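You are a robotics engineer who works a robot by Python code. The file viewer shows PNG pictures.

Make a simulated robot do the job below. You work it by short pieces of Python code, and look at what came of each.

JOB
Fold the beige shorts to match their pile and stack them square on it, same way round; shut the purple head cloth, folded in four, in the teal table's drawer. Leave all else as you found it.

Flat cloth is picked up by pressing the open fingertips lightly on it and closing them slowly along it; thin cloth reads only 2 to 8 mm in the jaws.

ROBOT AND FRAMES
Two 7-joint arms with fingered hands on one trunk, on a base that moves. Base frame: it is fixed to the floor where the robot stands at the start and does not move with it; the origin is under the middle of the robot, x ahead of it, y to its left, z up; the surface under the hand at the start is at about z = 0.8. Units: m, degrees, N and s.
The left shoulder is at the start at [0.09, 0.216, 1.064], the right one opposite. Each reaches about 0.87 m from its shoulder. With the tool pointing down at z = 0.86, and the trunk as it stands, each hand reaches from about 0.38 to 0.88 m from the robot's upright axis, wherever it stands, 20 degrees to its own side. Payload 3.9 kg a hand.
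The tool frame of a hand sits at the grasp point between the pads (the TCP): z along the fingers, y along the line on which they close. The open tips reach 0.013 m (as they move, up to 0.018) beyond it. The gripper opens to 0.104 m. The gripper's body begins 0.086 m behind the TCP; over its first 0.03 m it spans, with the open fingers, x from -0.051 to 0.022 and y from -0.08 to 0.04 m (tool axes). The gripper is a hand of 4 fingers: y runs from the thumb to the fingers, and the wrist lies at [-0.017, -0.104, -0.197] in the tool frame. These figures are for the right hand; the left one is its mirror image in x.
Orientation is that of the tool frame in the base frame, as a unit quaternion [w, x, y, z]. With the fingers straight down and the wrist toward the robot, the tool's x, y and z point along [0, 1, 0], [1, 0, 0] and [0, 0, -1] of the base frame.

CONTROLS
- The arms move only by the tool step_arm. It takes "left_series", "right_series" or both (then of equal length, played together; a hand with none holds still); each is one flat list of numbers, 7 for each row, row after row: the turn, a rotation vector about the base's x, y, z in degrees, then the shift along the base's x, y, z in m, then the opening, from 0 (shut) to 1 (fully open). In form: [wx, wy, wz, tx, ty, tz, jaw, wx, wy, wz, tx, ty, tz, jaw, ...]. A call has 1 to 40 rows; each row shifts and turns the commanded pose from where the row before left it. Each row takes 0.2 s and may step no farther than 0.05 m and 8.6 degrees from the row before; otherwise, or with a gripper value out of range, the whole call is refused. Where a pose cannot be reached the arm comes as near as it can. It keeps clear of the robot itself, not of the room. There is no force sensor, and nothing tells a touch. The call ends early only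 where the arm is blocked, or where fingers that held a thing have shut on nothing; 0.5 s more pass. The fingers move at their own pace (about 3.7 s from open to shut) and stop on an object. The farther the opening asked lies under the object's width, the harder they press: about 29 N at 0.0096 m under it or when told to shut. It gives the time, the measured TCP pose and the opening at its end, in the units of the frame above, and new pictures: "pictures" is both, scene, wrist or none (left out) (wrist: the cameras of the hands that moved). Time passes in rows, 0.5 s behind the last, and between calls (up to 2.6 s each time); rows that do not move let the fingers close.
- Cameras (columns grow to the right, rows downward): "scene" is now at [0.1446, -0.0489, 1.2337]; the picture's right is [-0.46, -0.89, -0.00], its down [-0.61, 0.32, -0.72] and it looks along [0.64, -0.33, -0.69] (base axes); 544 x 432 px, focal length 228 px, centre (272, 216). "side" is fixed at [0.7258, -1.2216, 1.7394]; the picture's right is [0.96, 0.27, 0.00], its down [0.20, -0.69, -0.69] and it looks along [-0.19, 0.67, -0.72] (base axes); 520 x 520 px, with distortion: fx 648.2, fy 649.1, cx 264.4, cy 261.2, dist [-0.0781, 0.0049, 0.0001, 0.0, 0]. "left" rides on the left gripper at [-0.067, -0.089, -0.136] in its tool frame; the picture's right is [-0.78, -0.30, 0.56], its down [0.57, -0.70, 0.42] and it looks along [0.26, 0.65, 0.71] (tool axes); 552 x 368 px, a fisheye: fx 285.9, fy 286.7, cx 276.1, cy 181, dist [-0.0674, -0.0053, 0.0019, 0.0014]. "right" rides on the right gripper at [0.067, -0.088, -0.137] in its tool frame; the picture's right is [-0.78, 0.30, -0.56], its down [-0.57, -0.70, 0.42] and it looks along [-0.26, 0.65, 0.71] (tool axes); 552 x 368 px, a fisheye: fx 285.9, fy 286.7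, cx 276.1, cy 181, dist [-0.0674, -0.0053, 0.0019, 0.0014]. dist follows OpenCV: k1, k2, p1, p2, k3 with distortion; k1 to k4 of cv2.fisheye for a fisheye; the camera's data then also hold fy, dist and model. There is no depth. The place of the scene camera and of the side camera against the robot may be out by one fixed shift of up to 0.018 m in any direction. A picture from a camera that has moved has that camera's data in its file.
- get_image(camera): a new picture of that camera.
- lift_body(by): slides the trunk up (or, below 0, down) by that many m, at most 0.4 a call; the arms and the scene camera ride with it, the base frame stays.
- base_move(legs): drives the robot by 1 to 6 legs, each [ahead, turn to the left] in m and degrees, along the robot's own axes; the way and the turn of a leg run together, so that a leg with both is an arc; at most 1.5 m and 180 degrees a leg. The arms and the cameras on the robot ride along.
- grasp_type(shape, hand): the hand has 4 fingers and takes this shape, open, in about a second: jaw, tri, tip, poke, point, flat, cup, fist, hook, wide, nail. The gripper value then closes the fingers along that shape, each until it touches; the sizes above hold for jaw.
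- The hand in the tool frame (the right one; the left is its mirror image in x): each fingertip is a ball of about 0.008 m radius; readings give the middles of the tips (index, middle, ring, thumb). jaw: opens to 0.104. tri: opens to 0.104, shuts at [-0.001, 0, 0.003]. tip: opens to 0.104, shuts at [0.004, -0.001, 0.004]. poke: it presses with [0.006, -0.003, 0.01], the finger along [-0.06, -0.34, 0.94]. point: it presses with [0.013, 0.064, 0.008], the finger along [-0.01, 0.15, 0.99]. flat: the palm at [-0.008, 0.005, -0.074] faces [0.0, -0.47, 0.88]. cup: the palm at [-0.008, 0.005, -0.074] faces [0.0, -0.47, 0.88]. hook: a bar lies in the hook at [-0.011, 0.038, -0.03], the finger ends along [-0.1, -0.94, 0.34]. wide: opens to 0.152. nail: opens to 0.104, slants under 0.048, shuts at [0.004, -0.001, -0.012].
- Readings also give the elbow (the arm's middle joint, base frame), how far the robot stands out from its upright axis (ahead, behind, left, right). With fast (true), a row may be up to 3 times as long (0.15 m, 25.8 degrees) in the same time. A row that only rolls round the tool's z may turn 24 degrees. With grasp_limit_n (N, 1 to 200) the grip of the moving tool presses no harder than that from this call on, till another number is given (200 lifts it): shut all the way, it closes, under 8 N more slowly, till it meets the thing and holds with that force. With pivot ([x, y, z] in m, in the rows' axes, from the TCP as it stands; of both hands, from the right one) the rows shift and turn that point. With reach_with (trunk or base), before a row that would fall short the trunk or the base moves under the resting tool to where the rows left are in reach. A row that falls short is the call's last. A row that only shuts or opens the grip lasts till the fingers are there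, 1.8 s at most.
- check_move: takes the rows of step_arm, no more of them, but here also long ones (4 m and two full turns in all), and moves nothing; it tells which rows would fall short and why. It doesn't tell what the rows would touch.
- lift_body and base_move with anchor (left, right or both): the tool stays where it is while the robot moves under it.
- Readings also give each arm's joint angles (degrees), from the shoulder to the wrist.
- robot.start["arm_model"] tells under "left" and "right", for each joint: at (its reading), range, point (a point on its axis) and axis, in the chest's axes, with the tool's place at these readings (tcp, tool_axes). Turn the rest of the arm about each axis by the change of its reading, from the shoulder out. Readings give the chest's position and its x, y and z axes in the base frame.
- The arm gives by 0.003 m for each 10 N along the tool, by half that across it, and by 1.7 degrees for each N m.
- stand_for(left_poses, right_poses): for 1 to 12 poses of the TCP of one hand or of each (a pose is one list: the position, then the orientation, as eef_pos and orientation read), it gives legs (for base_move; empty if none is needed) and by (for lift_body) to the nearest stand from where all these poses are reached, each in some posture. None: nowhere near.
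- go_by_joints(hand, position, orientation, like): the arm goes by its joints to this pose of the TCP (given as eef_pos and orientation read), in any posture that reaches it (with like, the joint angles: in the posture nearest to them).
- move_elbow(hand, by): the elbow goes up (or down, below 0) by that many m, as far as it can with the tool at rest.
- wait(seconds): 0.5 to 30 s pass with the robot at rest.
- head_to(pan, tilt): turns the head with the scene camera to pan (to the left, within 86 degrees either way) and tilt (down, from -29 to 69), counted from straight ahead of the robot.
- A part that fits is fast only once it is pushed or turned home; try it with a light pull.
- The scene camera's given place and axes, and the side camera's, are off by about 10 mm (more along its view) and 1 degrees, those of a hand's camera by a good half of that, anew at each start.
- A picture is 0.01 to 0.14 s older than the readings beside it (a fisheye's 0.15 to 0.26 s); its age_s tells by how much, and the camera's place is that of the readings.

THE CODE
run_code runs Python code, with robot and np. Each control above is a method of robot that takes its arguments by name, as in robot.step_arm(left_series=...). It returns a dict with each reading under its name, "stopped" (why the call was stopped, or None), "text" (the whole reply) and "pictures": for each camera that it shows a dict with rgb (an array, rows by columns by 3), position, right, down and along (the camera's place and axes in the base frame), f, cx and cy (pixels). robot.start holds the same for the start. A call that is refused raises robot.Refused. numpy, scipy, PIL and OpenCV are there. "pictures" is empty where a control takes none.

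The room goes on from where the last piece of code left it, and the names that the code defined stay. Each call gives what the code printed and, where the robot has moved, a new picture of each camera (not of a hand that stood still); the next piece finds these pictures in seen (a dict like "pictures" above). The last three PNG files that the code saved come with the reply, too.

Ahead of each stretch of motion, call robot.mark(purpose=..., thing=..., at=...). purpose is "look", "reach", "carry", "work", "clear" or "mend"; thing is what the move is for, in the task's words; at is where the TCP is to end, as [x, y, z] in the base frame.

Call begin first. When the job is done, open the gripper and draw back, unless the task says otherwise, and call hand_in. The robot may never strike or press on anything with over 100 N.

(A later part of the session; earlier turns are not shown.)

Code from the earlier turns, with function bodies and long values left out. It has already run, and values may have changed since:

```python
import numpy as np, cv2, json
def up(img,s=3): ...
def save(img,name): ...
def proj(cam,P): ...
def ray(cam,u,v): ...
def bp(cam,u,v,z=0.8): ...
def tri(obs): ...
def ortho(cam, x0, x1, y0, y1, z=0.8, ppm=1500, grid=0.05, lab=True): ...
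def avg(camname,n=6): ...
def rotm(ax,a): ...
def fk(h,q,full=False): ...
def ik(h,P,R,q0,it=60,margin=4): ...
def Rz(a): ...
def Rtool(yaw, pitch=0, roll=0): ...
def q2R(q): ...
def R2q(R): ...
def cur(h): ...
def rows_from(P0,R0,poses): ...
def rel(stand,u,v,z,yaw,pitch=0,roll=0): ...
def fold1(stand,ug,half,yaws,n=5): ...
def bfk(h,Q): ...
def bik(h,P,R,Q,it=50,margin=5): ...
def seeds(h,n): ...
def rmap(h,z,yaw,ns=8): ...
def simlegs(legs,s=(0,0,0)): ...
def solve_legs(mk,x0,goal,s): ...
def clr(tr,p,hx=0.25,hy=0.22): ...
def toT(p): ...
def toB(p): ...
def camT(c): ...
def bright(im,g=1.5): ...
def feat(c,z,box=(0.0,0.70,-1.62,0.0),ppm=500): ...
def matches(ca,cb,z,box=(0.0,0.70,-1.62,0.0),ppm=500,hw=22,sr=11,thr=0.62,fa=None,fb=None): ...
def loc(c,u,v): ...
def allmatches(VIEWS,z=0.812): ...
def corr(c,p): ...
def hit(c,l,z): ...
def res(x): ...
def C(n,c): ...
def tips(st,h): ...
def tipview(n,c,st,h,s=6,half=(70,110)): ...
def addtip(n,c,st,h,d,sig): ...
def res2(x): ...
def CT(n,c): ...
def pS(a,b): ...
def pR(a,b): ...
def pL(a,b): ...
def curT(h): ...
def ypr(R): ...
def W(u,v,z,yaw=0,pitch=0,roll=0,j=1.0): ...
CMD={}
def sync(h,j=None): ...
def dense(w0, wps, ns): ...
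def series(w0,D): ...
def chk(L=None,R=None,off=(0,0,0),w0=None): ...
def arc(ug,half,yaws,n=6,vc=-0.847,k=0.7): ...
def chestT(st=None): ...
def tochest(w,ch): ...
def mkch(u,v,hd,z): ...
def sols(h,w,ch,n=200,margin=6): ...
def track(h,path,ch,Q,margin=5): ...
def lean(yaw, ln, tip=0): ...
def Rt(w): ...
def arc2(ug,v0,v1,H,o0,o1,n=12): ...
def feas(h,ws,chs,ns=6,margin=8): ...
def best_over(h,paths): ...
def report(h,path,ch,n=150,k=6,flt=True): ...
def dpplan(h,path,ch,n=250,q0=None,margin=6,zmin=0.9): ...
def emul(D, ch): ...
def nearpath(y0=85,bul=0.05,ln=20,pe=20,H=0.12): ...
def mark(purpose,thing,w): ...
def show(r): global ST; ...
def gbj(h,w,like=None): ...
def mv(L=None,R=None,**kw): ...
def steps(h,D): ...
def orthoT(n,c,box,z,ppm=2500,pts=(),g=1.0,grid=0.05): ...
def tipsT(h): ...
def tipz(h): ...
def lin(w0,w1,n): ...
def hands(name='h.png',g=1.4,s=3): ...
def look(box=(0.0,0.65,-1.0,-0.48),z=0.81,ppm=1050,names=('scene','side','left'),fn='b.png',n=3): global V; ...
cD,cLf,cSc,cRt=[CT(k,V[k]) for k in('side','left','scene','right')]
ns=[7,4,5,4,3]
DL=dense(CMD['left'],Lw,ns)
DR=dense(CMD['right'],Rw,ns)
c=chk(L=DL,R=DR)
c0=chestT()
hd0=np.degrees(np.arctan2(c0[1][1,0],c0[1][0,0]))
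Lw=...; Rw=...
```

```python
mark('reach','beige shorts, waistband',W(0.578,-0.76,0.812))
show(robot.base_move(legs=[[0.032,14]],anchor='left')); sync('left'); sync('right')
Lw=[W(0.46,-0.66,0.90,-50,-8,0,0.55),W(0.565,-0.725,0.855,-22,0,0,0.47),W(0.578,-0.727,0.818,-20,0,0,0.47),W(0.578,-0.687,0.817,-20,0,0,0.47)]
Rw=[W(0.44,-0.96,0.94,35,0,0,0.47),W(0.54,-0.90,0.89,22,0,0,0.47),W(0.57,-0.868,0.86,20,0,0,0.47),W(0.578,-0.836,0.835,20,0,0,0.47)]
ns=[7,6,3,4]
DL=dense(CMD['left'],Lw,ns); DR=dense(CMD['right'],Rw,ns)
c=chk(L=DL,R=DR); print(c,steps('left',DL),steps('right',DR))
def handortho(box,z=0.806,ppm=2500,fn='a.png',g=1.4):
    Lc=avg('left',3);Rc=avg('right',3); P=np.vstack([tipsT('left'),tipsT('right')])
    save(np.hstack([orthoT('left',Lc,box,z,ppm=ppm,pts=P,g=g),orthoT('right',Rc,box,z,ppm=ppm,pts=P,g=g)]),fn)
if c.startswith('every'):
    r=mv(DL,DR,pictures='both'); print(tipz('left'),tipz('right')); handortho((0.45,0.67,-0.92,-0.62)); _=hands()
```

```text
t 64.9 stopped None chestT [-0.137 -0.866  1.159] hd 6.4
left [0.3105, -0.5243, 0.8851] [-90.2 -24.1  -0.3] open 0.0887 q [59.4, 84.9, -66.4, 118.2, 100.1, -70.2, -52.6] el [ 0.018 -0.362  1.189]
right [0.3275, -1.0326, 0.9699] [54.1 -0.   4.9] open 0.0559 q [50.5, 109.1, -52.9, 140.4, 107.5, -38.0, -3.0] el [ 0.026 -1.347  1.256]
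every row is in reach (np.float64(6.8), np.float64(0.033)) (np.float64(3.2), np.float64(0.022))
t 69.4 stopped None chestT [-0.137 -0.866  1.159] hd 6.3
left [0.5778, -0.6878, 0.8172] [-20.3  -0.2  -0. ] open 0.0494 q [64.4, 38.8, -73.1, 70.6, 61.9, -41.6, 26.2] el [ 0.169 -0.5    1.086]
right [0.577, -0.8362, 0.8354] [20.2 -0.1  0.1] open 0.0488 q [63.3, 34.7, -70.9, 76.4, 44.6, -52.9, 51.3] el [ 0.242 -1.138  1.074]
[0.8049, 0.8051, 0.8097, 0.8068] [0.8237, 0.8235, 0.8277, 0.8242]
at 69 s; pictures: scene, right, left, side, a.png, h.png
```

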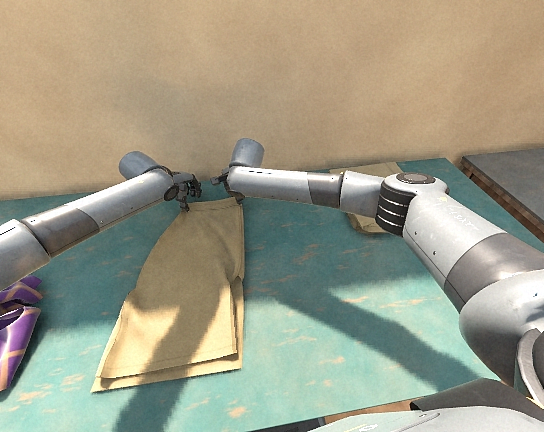

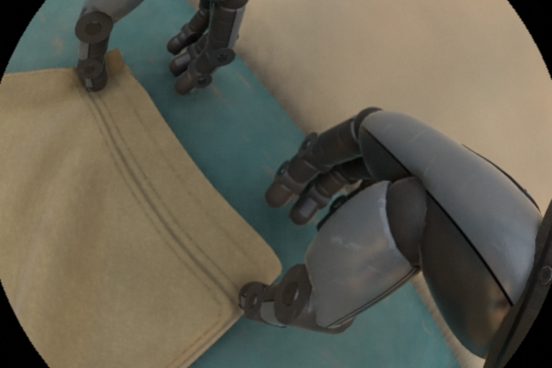

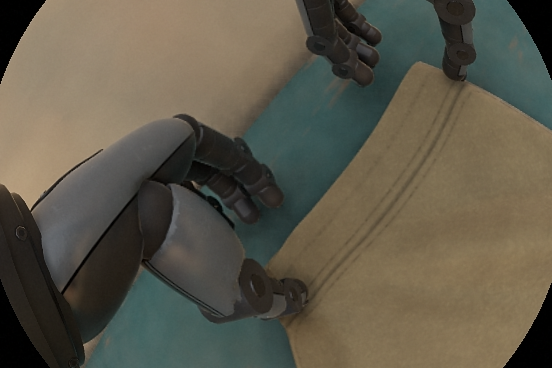

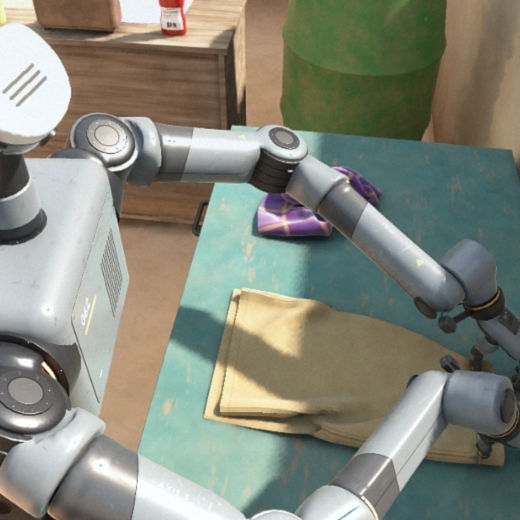

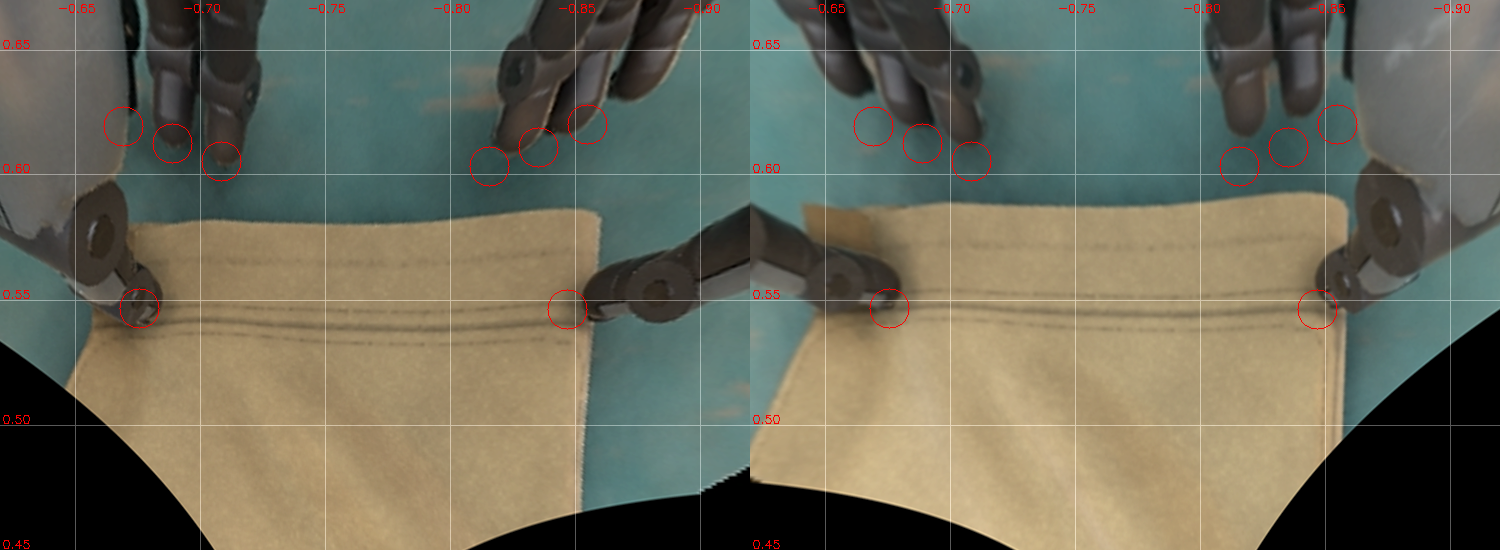

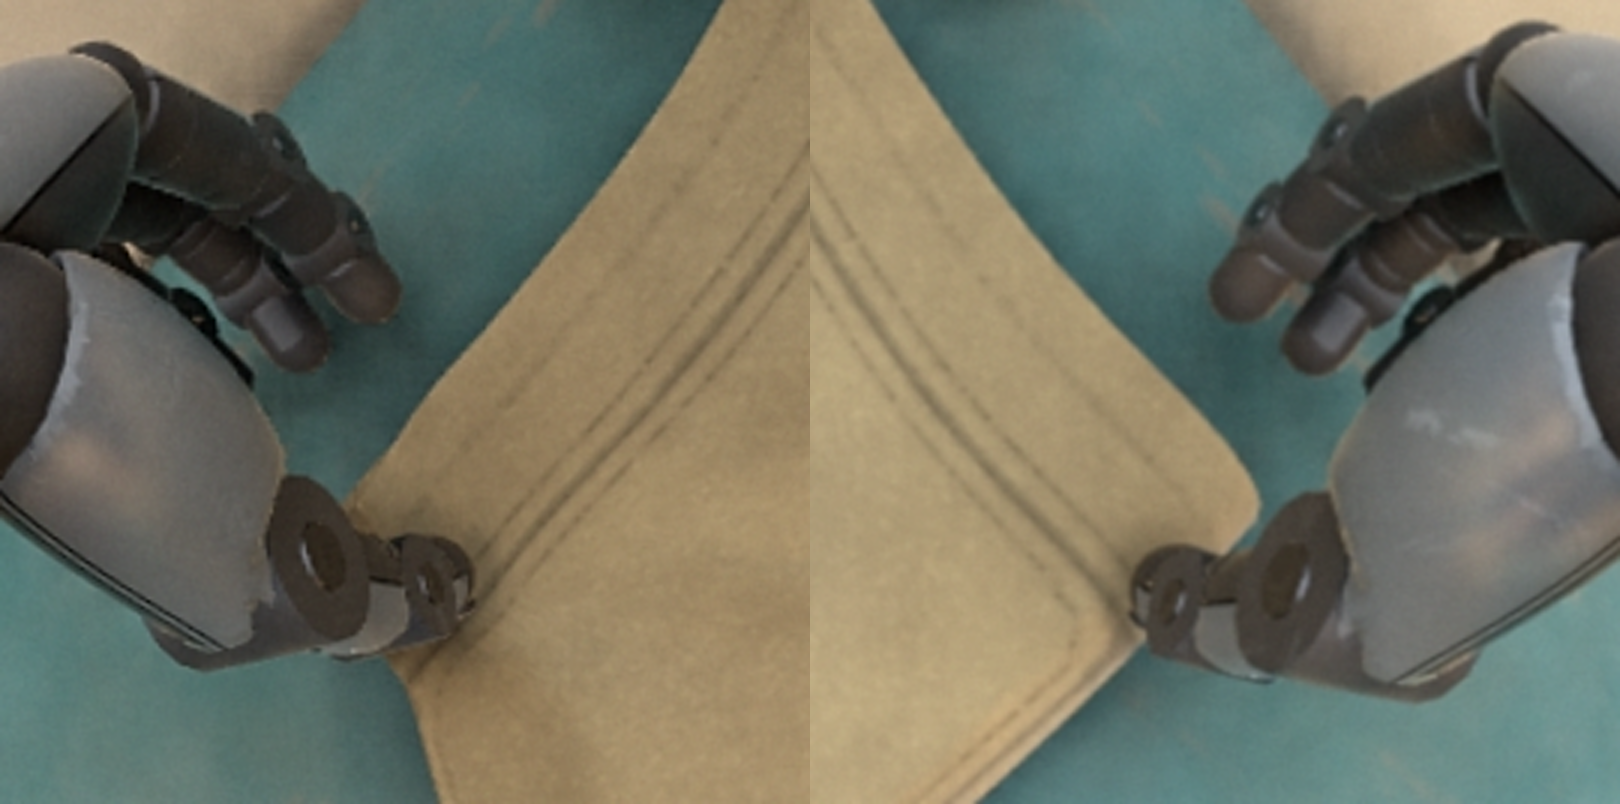

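```python
DL=dense(CMD['left'],[W(0.578,-0.690,0.812,-20,0,0,0.47),W(0.578,-0.691,0.808,-20,0,0,0.47)],[3,2])
DR=dense(CMD['right'],[W(0.578,-0.825,0.82,20,0,0,0.47),W(0.578,-0.824,0.811,20,0,0,0.47)],[3,2])
r=mv(DL,DR); print(tipz('left'),tipz('right'))
```

```text
t 70.9 stopped None chestT [-0.139 -0.866  1.159] hd 6.3
left [0.5774, -0.6912, 0.8124] [-20.3  -0.1   0.1] open 0.0496 q [65.1, 38.0, -74.8, 69.5, 62.3, -40.5, 26.7] el [ 0.171 -0.505  1.086]
right [0.5776, -0.8239, 0.8192] [20.3 -0.3 -0. ] open 0.0498 q [63.2, 31.0, -71.7, 71.8, 44.0, -51.4, 51.0] el [ 0.242 -1.121  1.066]
[0.8001, 0.8004, 0.805, 0.8017] [0.8074, 0.8073, 0.8115, 0.8089]
at 71 s; pictures: scene, right, left, side
```

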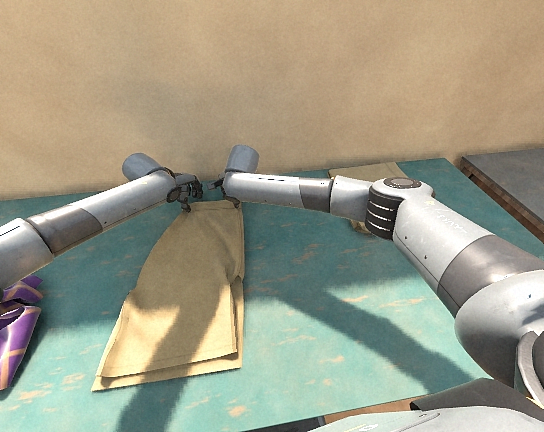

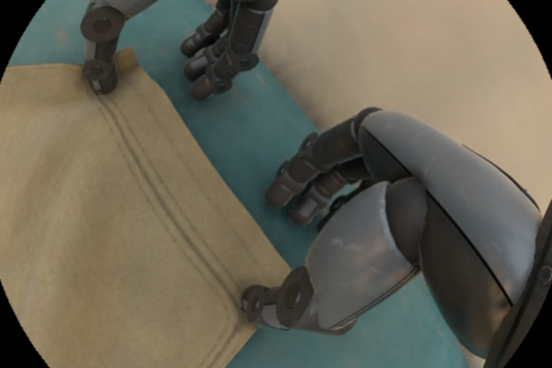

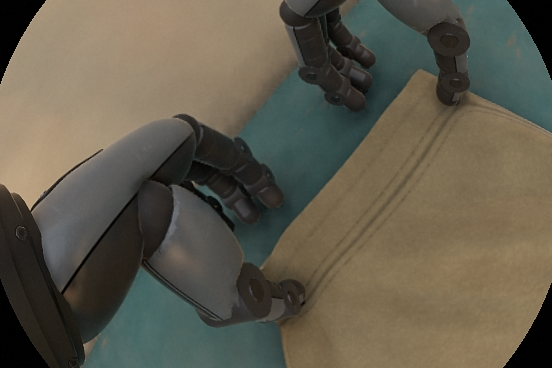

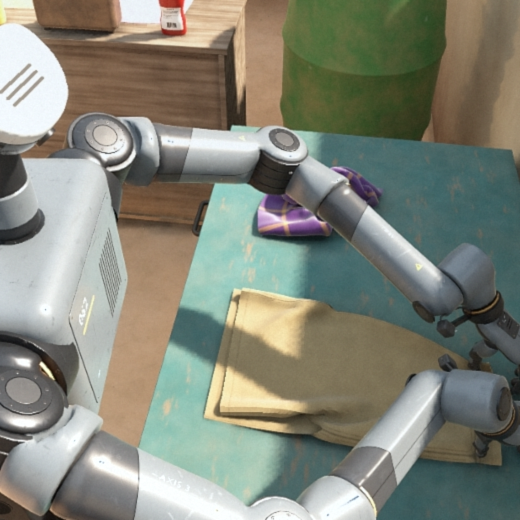

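```python
def closeto(h,z,pin=-1,frac=1.0,n=11,pitch=None,jend=0.0,pre=1):
    w0=CMD[h].copy(); w0[2]=z
    if pitch is not None: w0[4]=pitch
    yv=Rt(w0)[:,1].copy(); yv[2]=0
    w1=w0.copy(); w1[:3]+=pin*frac*yv*(w0[6]-jend)*0.052; w1[6]=jend
    return np.vstack([lin(CMD[h],w0,pre),lin(w0,w1,n),[w1]])
r=mv(closeto('left',0.8095,pitch=-0.7),closeto('right',0.816,pitch=-0.7),pictures='both')
for h in('left','right'): print(h,r[h+'_fingertips'],tipz(h))
_=hands()
```

```text
t 74.0 stopped None chestT [-0.138 -0.866  1.158] hd 6.3
left [0.555, -0.6831, 0.8117] [-19.8  -0.4   0. ] open 0.0055 q [62.6, 43.1, -74.3, 77.9, 58.3, -41.7, 31.5] el [ 0.156 -0.48   1.086]
right [0.5541, -0.8315, 0.8181] [20.  -0.4  0. ] open 0.0074 q [60.3, 35.2, -71.1, 80.4, 40.6, -54.2, 54.8] el [ 0.235 -1.145  1.061]
left [[-0.0078, 0.0111, 0.0036], [0.0112, 0.0113, 0.0031], [0.0303, 0.0075, 0.0006], [0.0, 0.0006, -0.0012]] [0.8, 0.8005, 0.8031, 0.8049]
right [[0.0075, 0.0099, 0.003], [-0.0112, 0.0112, 0.0023], [-0.0302, 0.0073, 0.0003], [0.0002, -0.0004, -0.0015]] [0.807, 0.8077, 0.8097, 0.8116]
at 74 s; pictures: scene, right, left, side, h.png
```

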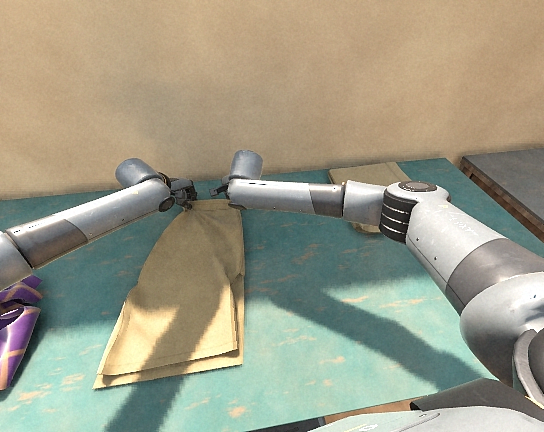

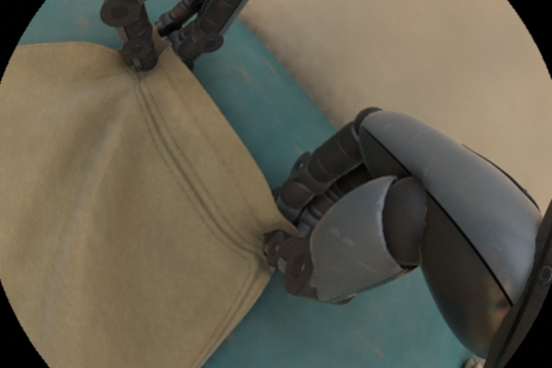

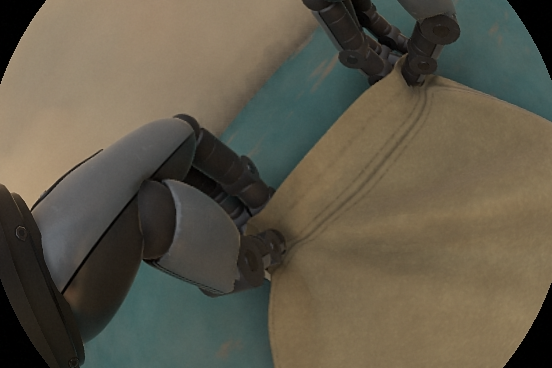

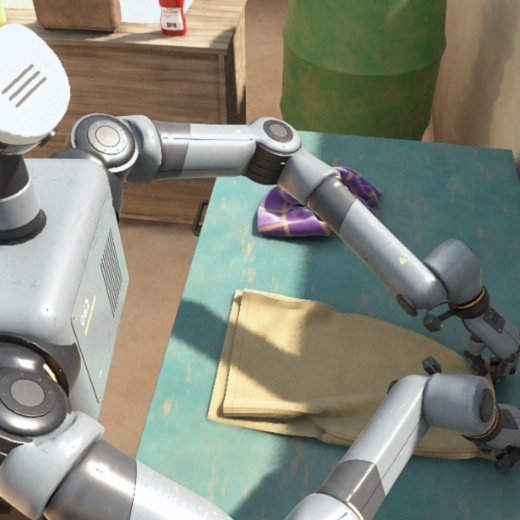

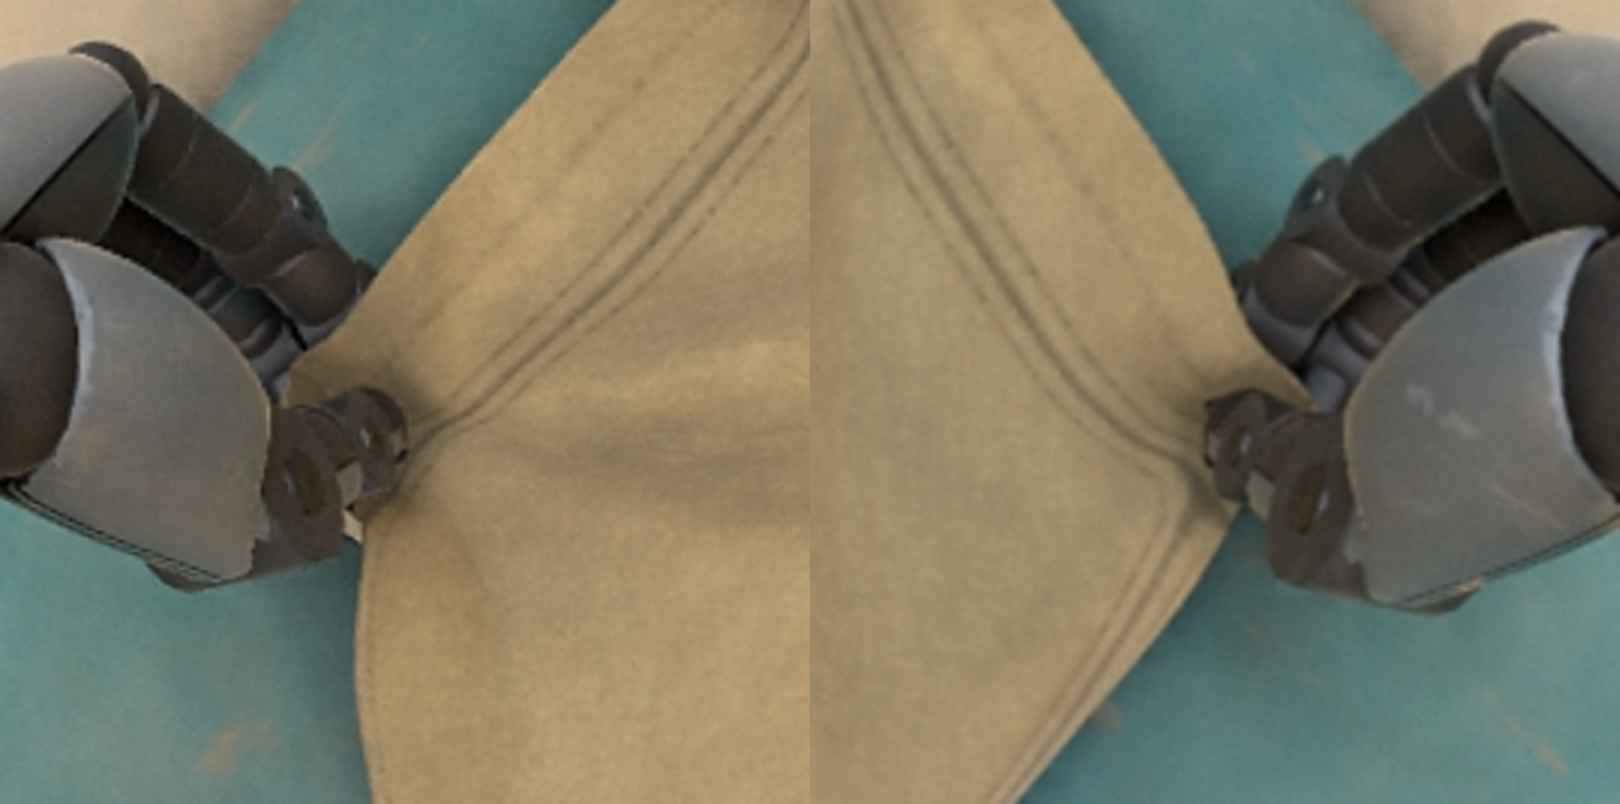

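```python
mark('work','beige shorts: fold the waist over onto the hems',W(0.096,-0.755,0.838))
DL=dense(CMD['left'],[W(0.545,-0.682,0.83,-19,0,0,0),W(0.485,-0.681,0.895,-12,5,0,0)],[2,5])
DR=dense(CMD['right'],[W(0.545,-0.832,0.836,19,0,0,0),W(0.485,-0.832,0.901,12,5,0,0)],[2,5])
print(chk(L=DL,R=DR))
r=mv(DL,DR,pictures='both'); _=hands(); Dx=avg('side',2); save(up(bright(Dx['rgb'][270:490,200:520],1.3),5),'a.png')
```

```text
every row is in reach
t 76.6 stopped None chestT [-0.137 -0.866  1.159] hd 6.3
left [0.4848, -0.6809, 0.8947] [-12.1   5.   -0.1] open 0.003 q [57.7, 60.4, -68.8, 108.5, 42.0, -51.5, 56.0] el [ 0.102 -0.413  1.112]
right [0.4834, -0.8313, 0.9014] [12.  5.  0.] open 0.0055 q [58.2, 44.7, -67.4, 107.4, 30.1, -72.2, 73.4] el [ 0.223 -1.191  1.074]
at 77 s; pictures: scene, right, left, side, h.png, a.png
```

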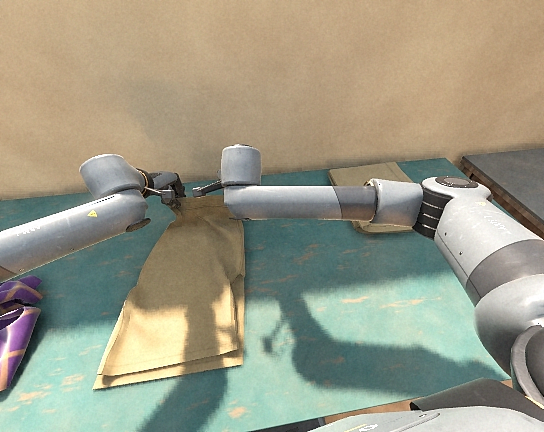

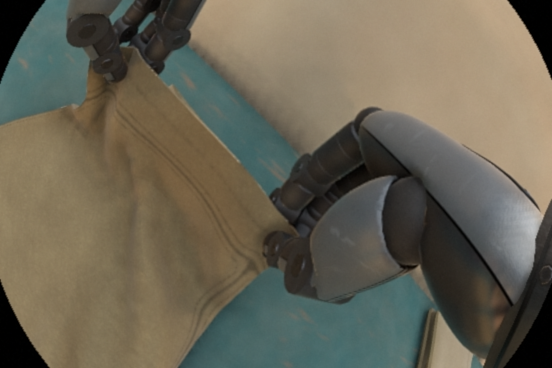

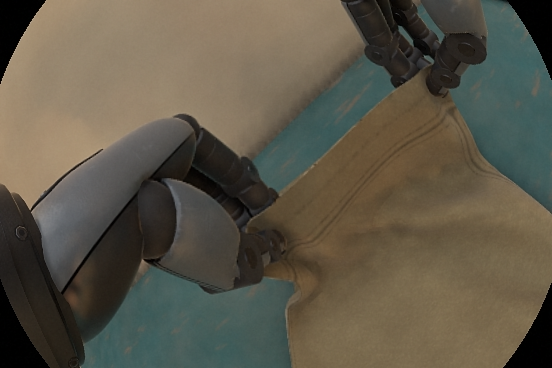

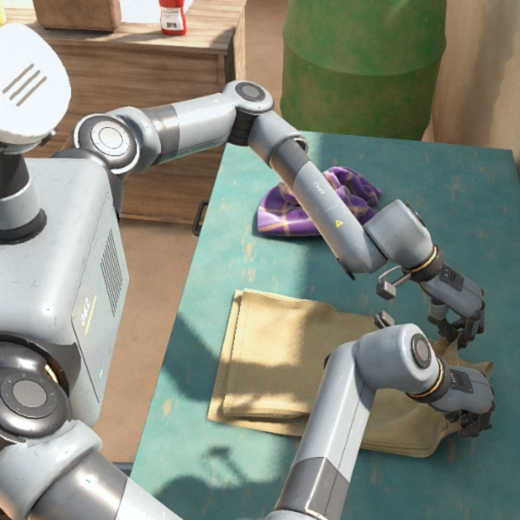

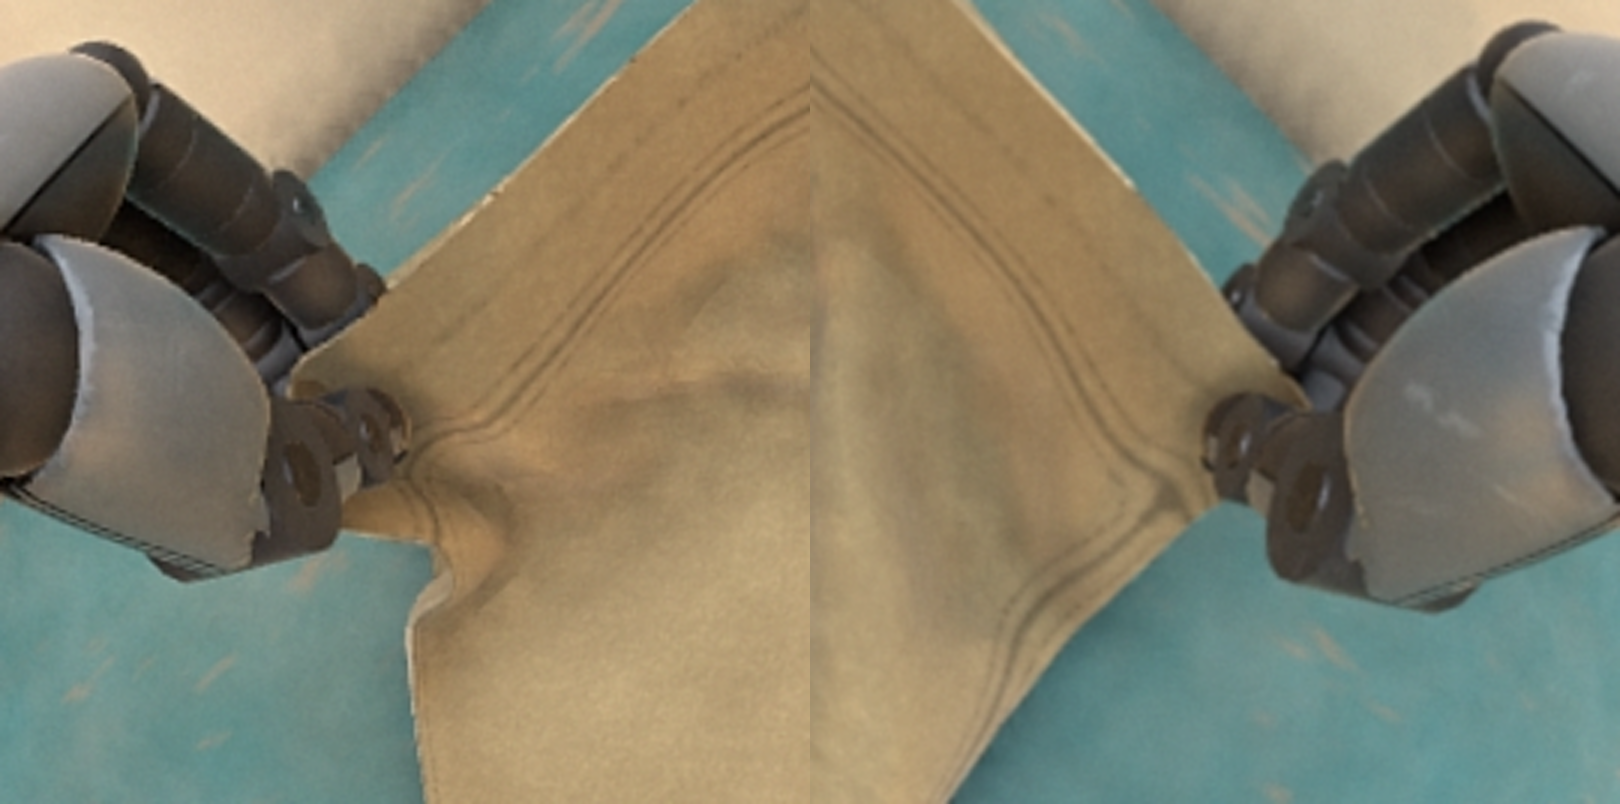

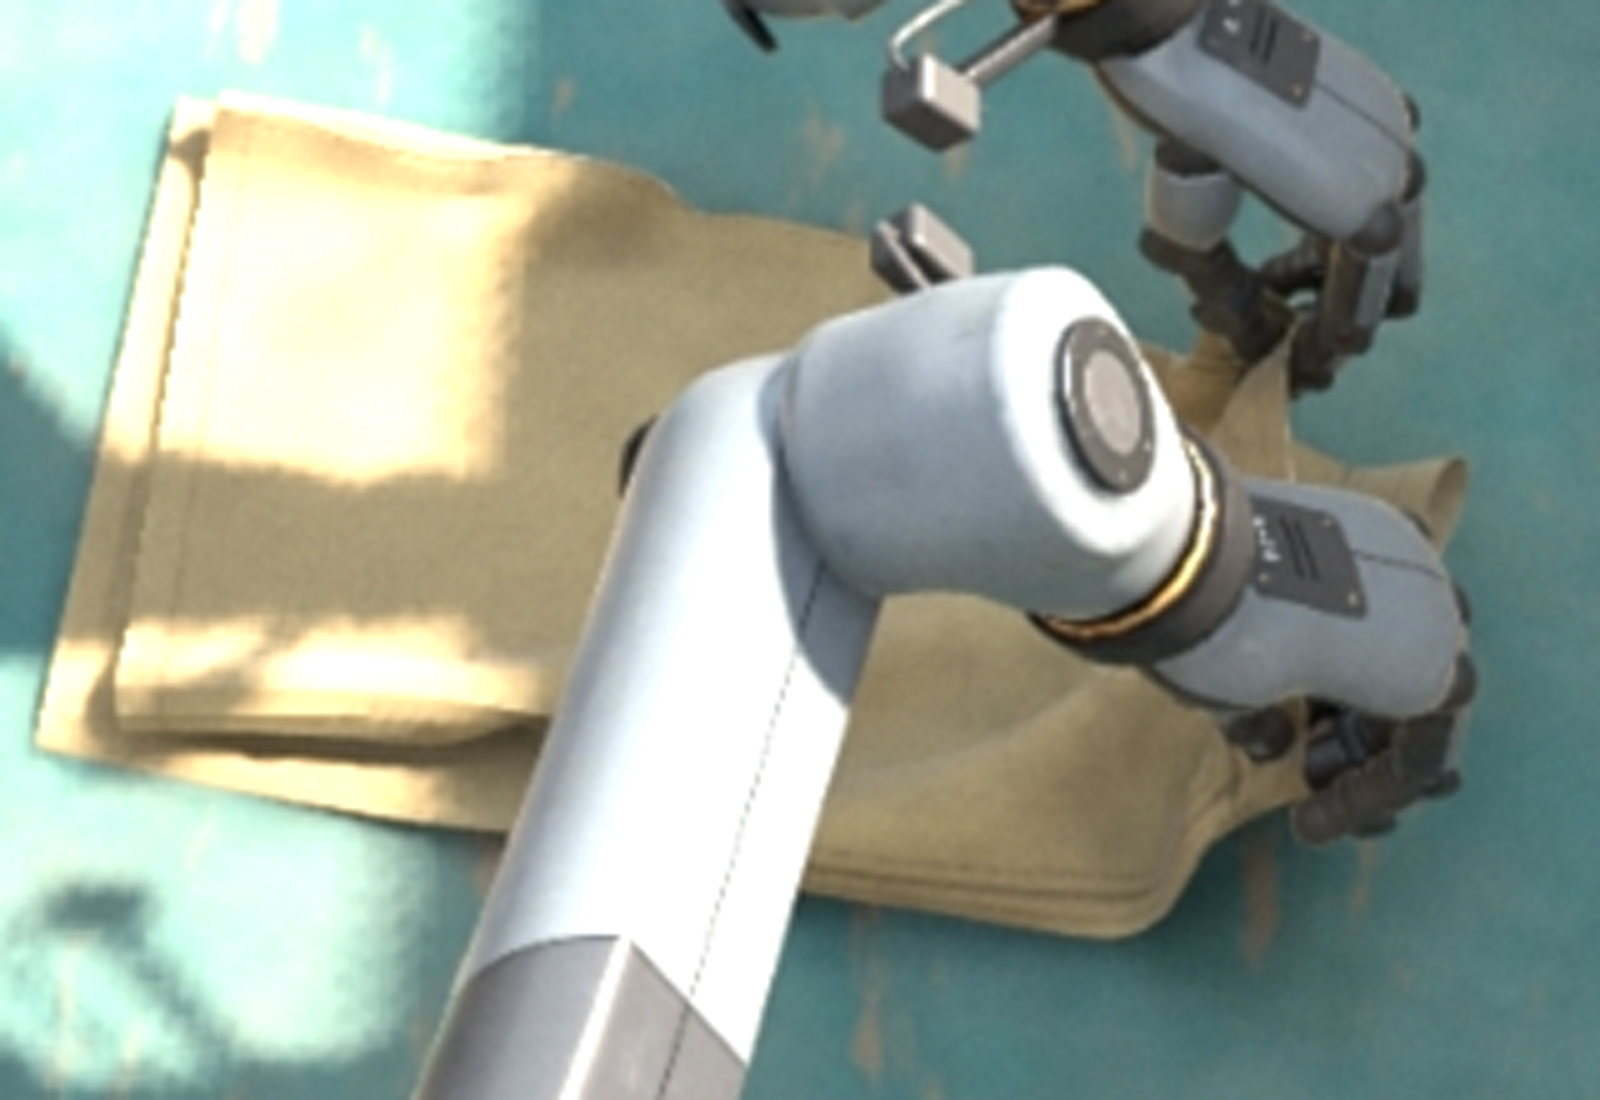

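```python
V={k:avg(k,3) for k in ('scene','side','left','right')}
cD,cLf,cSc,cRt=[CT(k,V[k]) for k in('side','left','scene','right')]
print(tri([(cD,492.2,362),(cRt,171,86)]))
save(up(bright(V['right']['rgb'][0:280,40:320],1.4),4),'a.png')
save(up(bright(V['side']['rgb'][310:460,400:520],1.5),7),'b.png')
```

```text
(array([ 0.571, -0.684,  0.847]), [0.0011, 0.0011])
at 77 s; pictures: a.png, b.png
```

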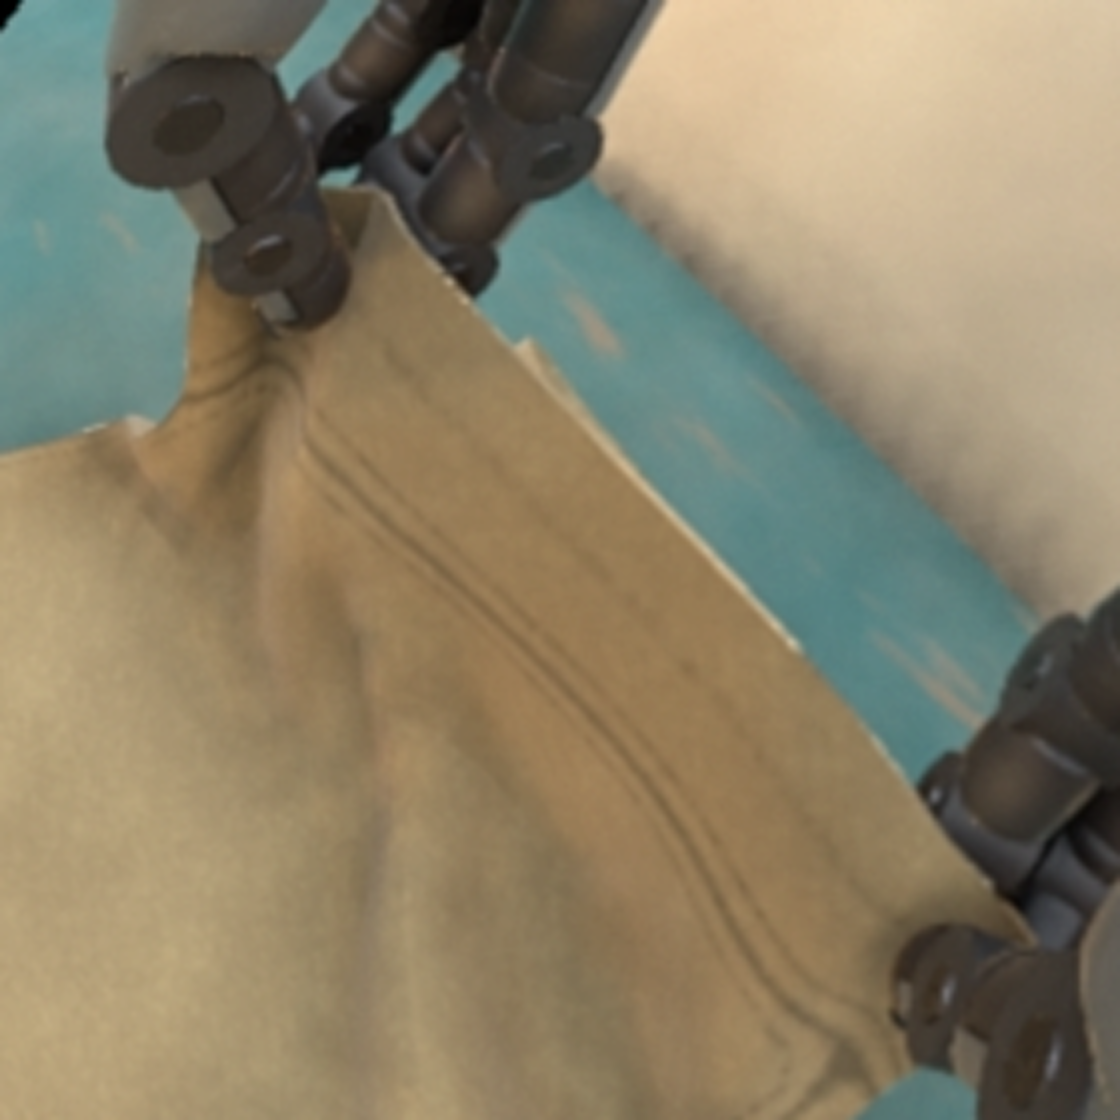

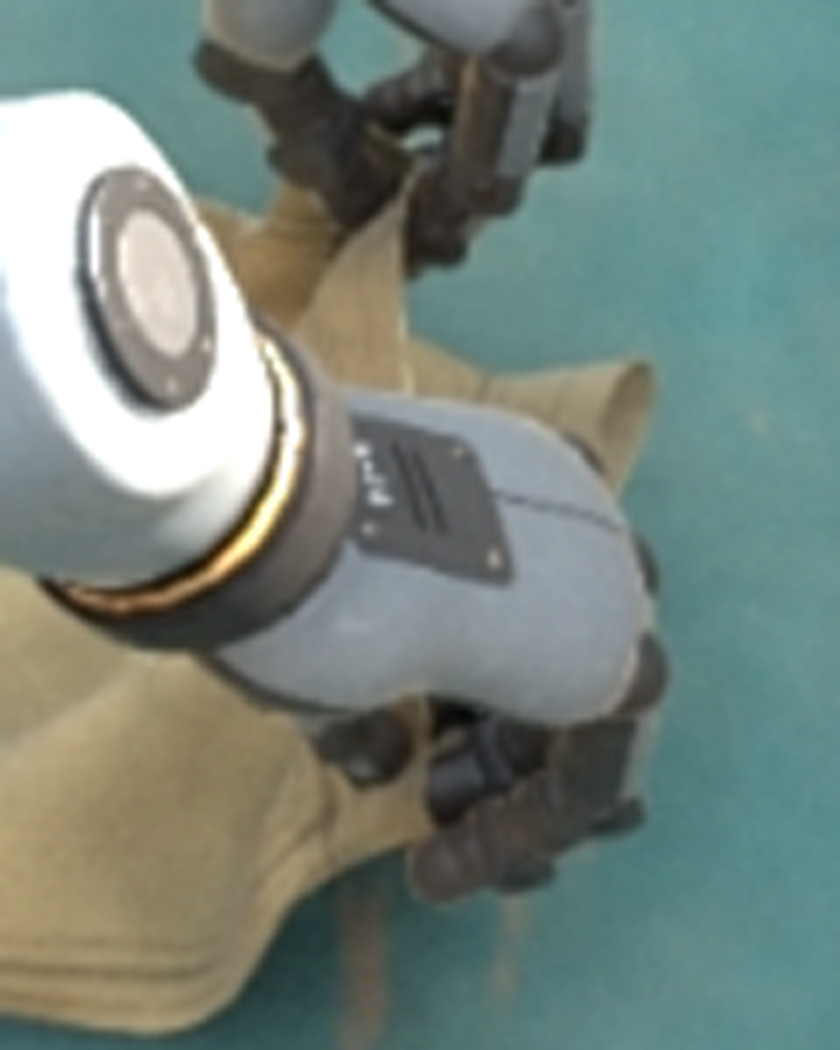

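```python
mark('mend','beige shorts: grip both outer waist corners',W(0.545,-0.697,0.835))
Lw=[W(0.52,-0.69,0.866,-18,-5,0,0),W(0.528,-0.692,0.864,-18,-8,0,0.25),W(0.552,-0.695,0.868,-18,-8,0,0.62),W(0.558,-0.697,0.834,-18,-8,0,0.62)]
DL=dense(CMD['left'],Lw,[4,4,7,4]); print(chk(L=DL))
r=mv(DL,None,pictures='both')
V={k:avg(k,3) for k in ('scene','side','left','right')}
save(np.hstack([up(bright(V['left']['rgb'][100:368,150:420],1.5),3),up(bright(V['right']['rgb'][0:268,40:310],1.4),3)]),'a.png')
save(up(bright(V['side']['rgb'][310:460,400:520],1.5),6),'b.png')
```

```text
every row is in reach
t 81.3 stopped None chestT [-0.137 -0.866  1.159] hd 6.3
left [0.5575, -0.6978, 0.8343] [-18.   -8.   -0.2] open 0.0625 q [67.6, 38.3, -72.7, 72.5, 65.7, -52.6, 28.3] el [ 0.176 -0.507  1.1  ]
right [0.4833, -0.8314, 0.9014] [12.   5.1 -0.1] open 0.0055 q [58.2, 44.7, -67.4, 107.4, 30.1, -72.2, 73.4] el [ 0.223 -1.191  1.074]
at 81 s; pictures: scene, left, side, a.png, b.png
```

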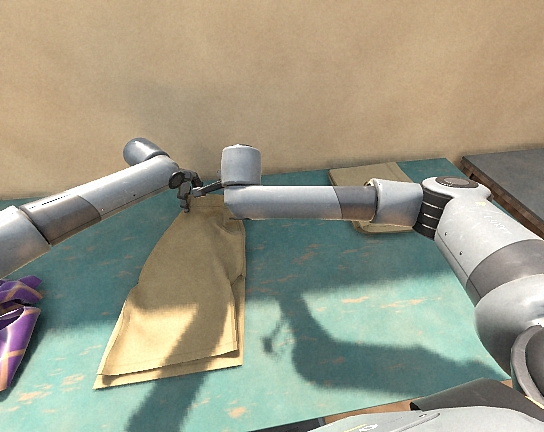

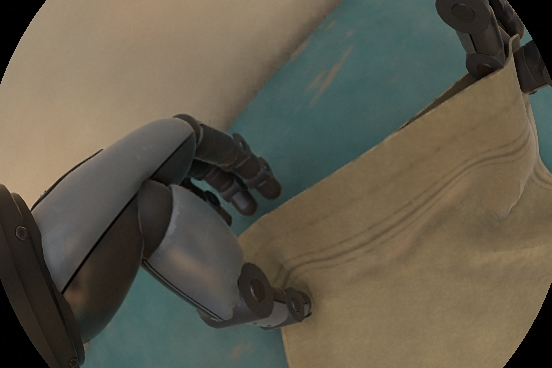

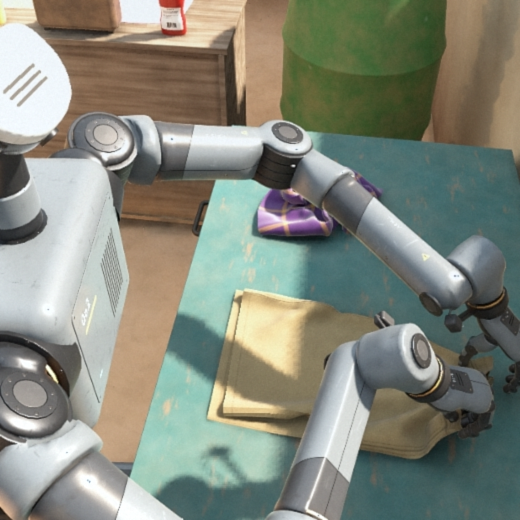

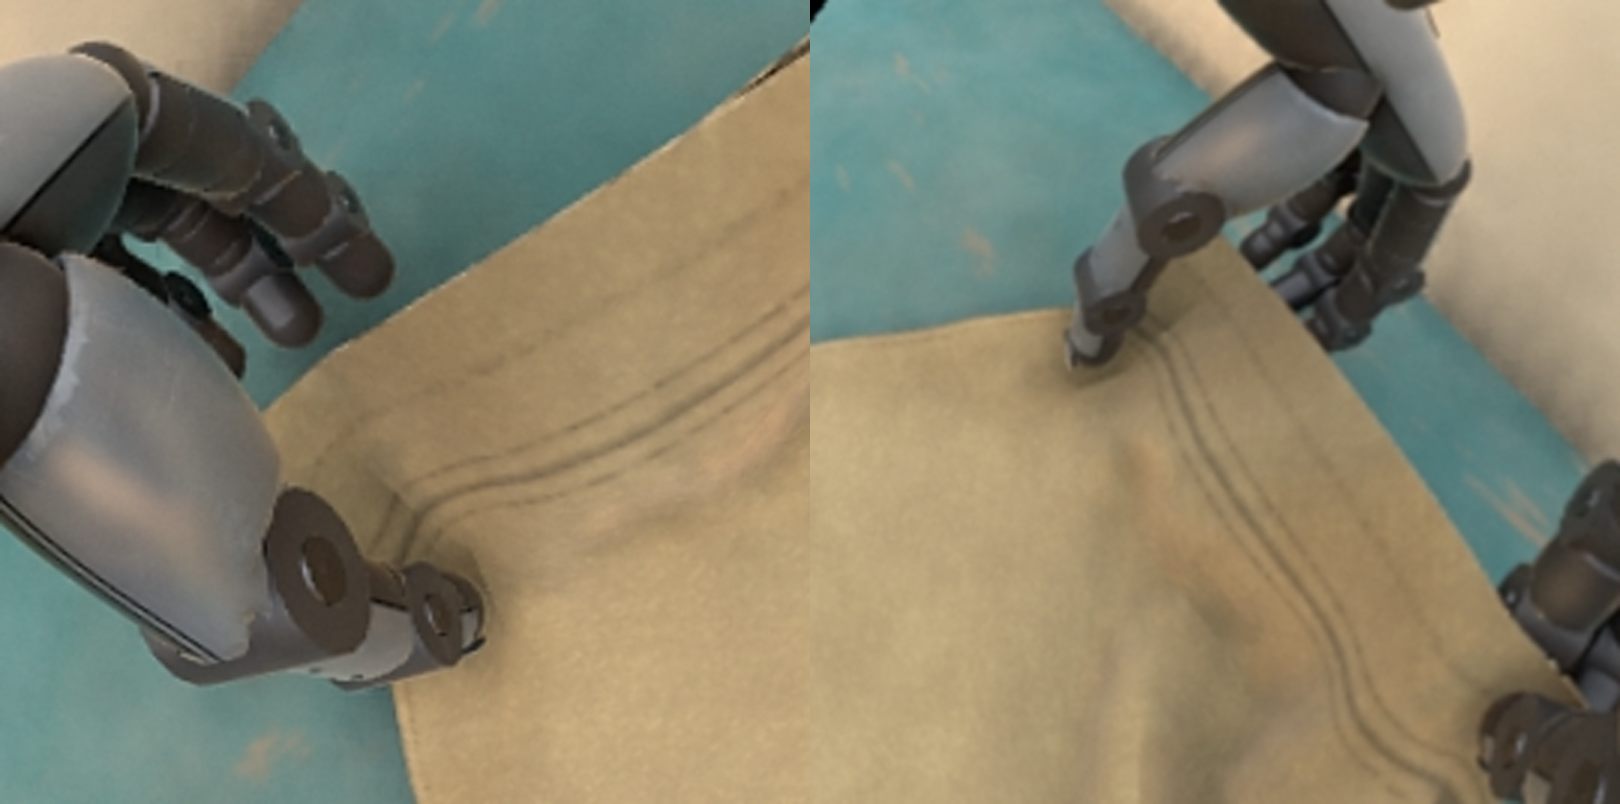

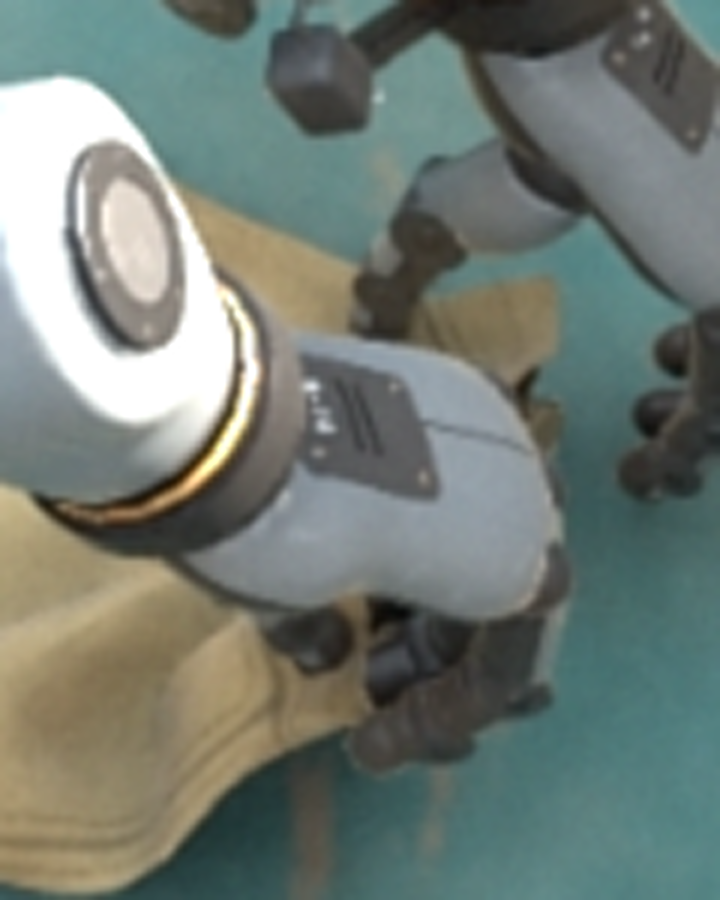

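```python
cD,cLf,cSc,cRt=[CT(k,V[k]) for k in('side','left','scene','right')]
for z in (0.805,0.815,0.825,0.835): print(z,bp(cD,492.5,377,z),bp(cD,492,356,z))
print(tipsT('left'))
save(up(bright(V['side']['rgb'][345:405,460:520],1.7),14),'b.png')
```

```text
0.805 [ 0.582 -0.686  0.805] [ 0.586 -0.641  0.805]
0.815 [ 0.579 -0.693  0.815] [ 0.583 -0.648  0.815]
0.825 [ 0.576 -0.7    0.825] [ 0.579 -0.656  0.825]
0.835 [ 0.572 -0.708  0.835] [ 0.576 -0.664  0.835]
[[ 0.59  -0.72   0.825]
 [ 0.598 -0.699  0.825]
 [ 0.606 -0.679  0.827]
 [ 0.519 -0.685  0.838]]
at 81 s; pictures: b.png
```

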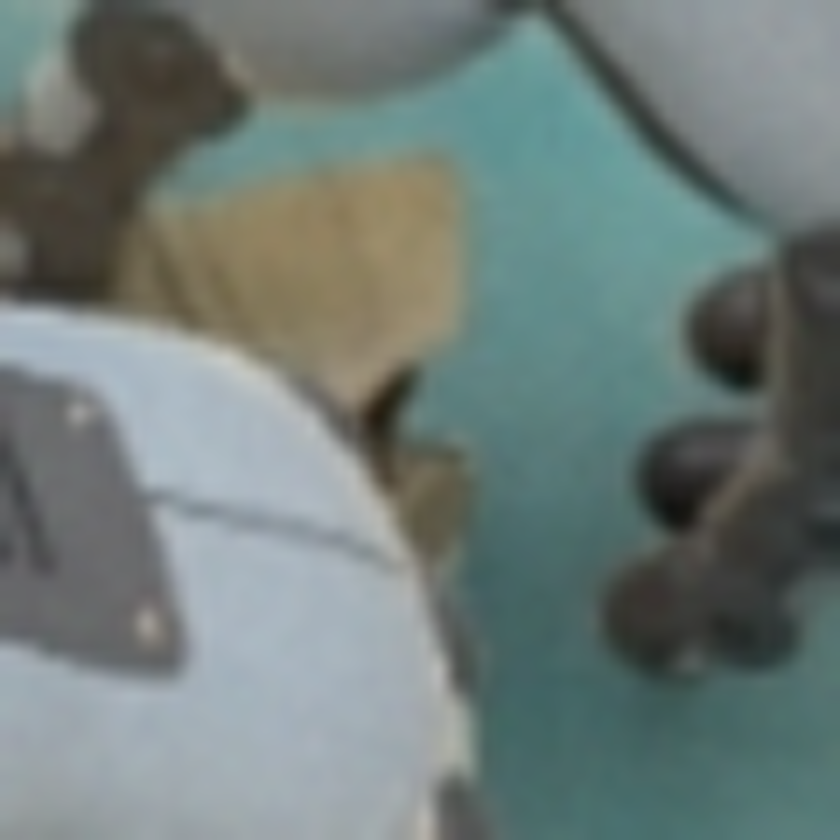

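```python
Lw=[W(0.561,-0.724,0.832,-22,-8,0,0.62),W(0.558,-0.726,0.82,-22,-8,0,0.6),W(0.545,-0.721,0.822,-22,-8,0,0.3),W(0.536,-0.718,0.832,-22,-6,0,0.0),W(0.536,-0.718,0.832,-22,-6,0,0.0)]
DL=dense(CMD['left'],Lw,[3,2,6,7,1]); print(chk(L=DL))
r=mv(DL,None,pictures='both')
V={k:avg(k,2) for k in ('scene','side','left','right')}
save(np.hstack([up(bright(V['left']['rgb'][100:368,150:420],1.5),3),up(bright(V['right']['rgb'][0:268,40:310],1.4),3)]),'a.png')
save(up(bright(V['side']['rgb'][310:460,400:520],1.5),6),'b.png')
```

```text
every row is in reach
t 85.7 stopped None chestT [-0.137 -0.866  1.159] hd 6.3
left [0.5358, -0.7183, 0.8321] [-22.   -6.1   0.2] open 0.0 q [66.2, 41.2, -74.0, 80.7, 62.3, -50.7, 31.0] el [ 0.168 -0.492  1.099]
right [0.4833, -0.8314, 0.9015] [12.   5.1 -0.1] open 0.0055 q [58.2, 44.7, -67.4, 107.4, 30.2, -72.2, 73.4] el [ 0.223 -1.191  1.074]
at 86 s; pictures: scene, left, side, a.png, b.png
```

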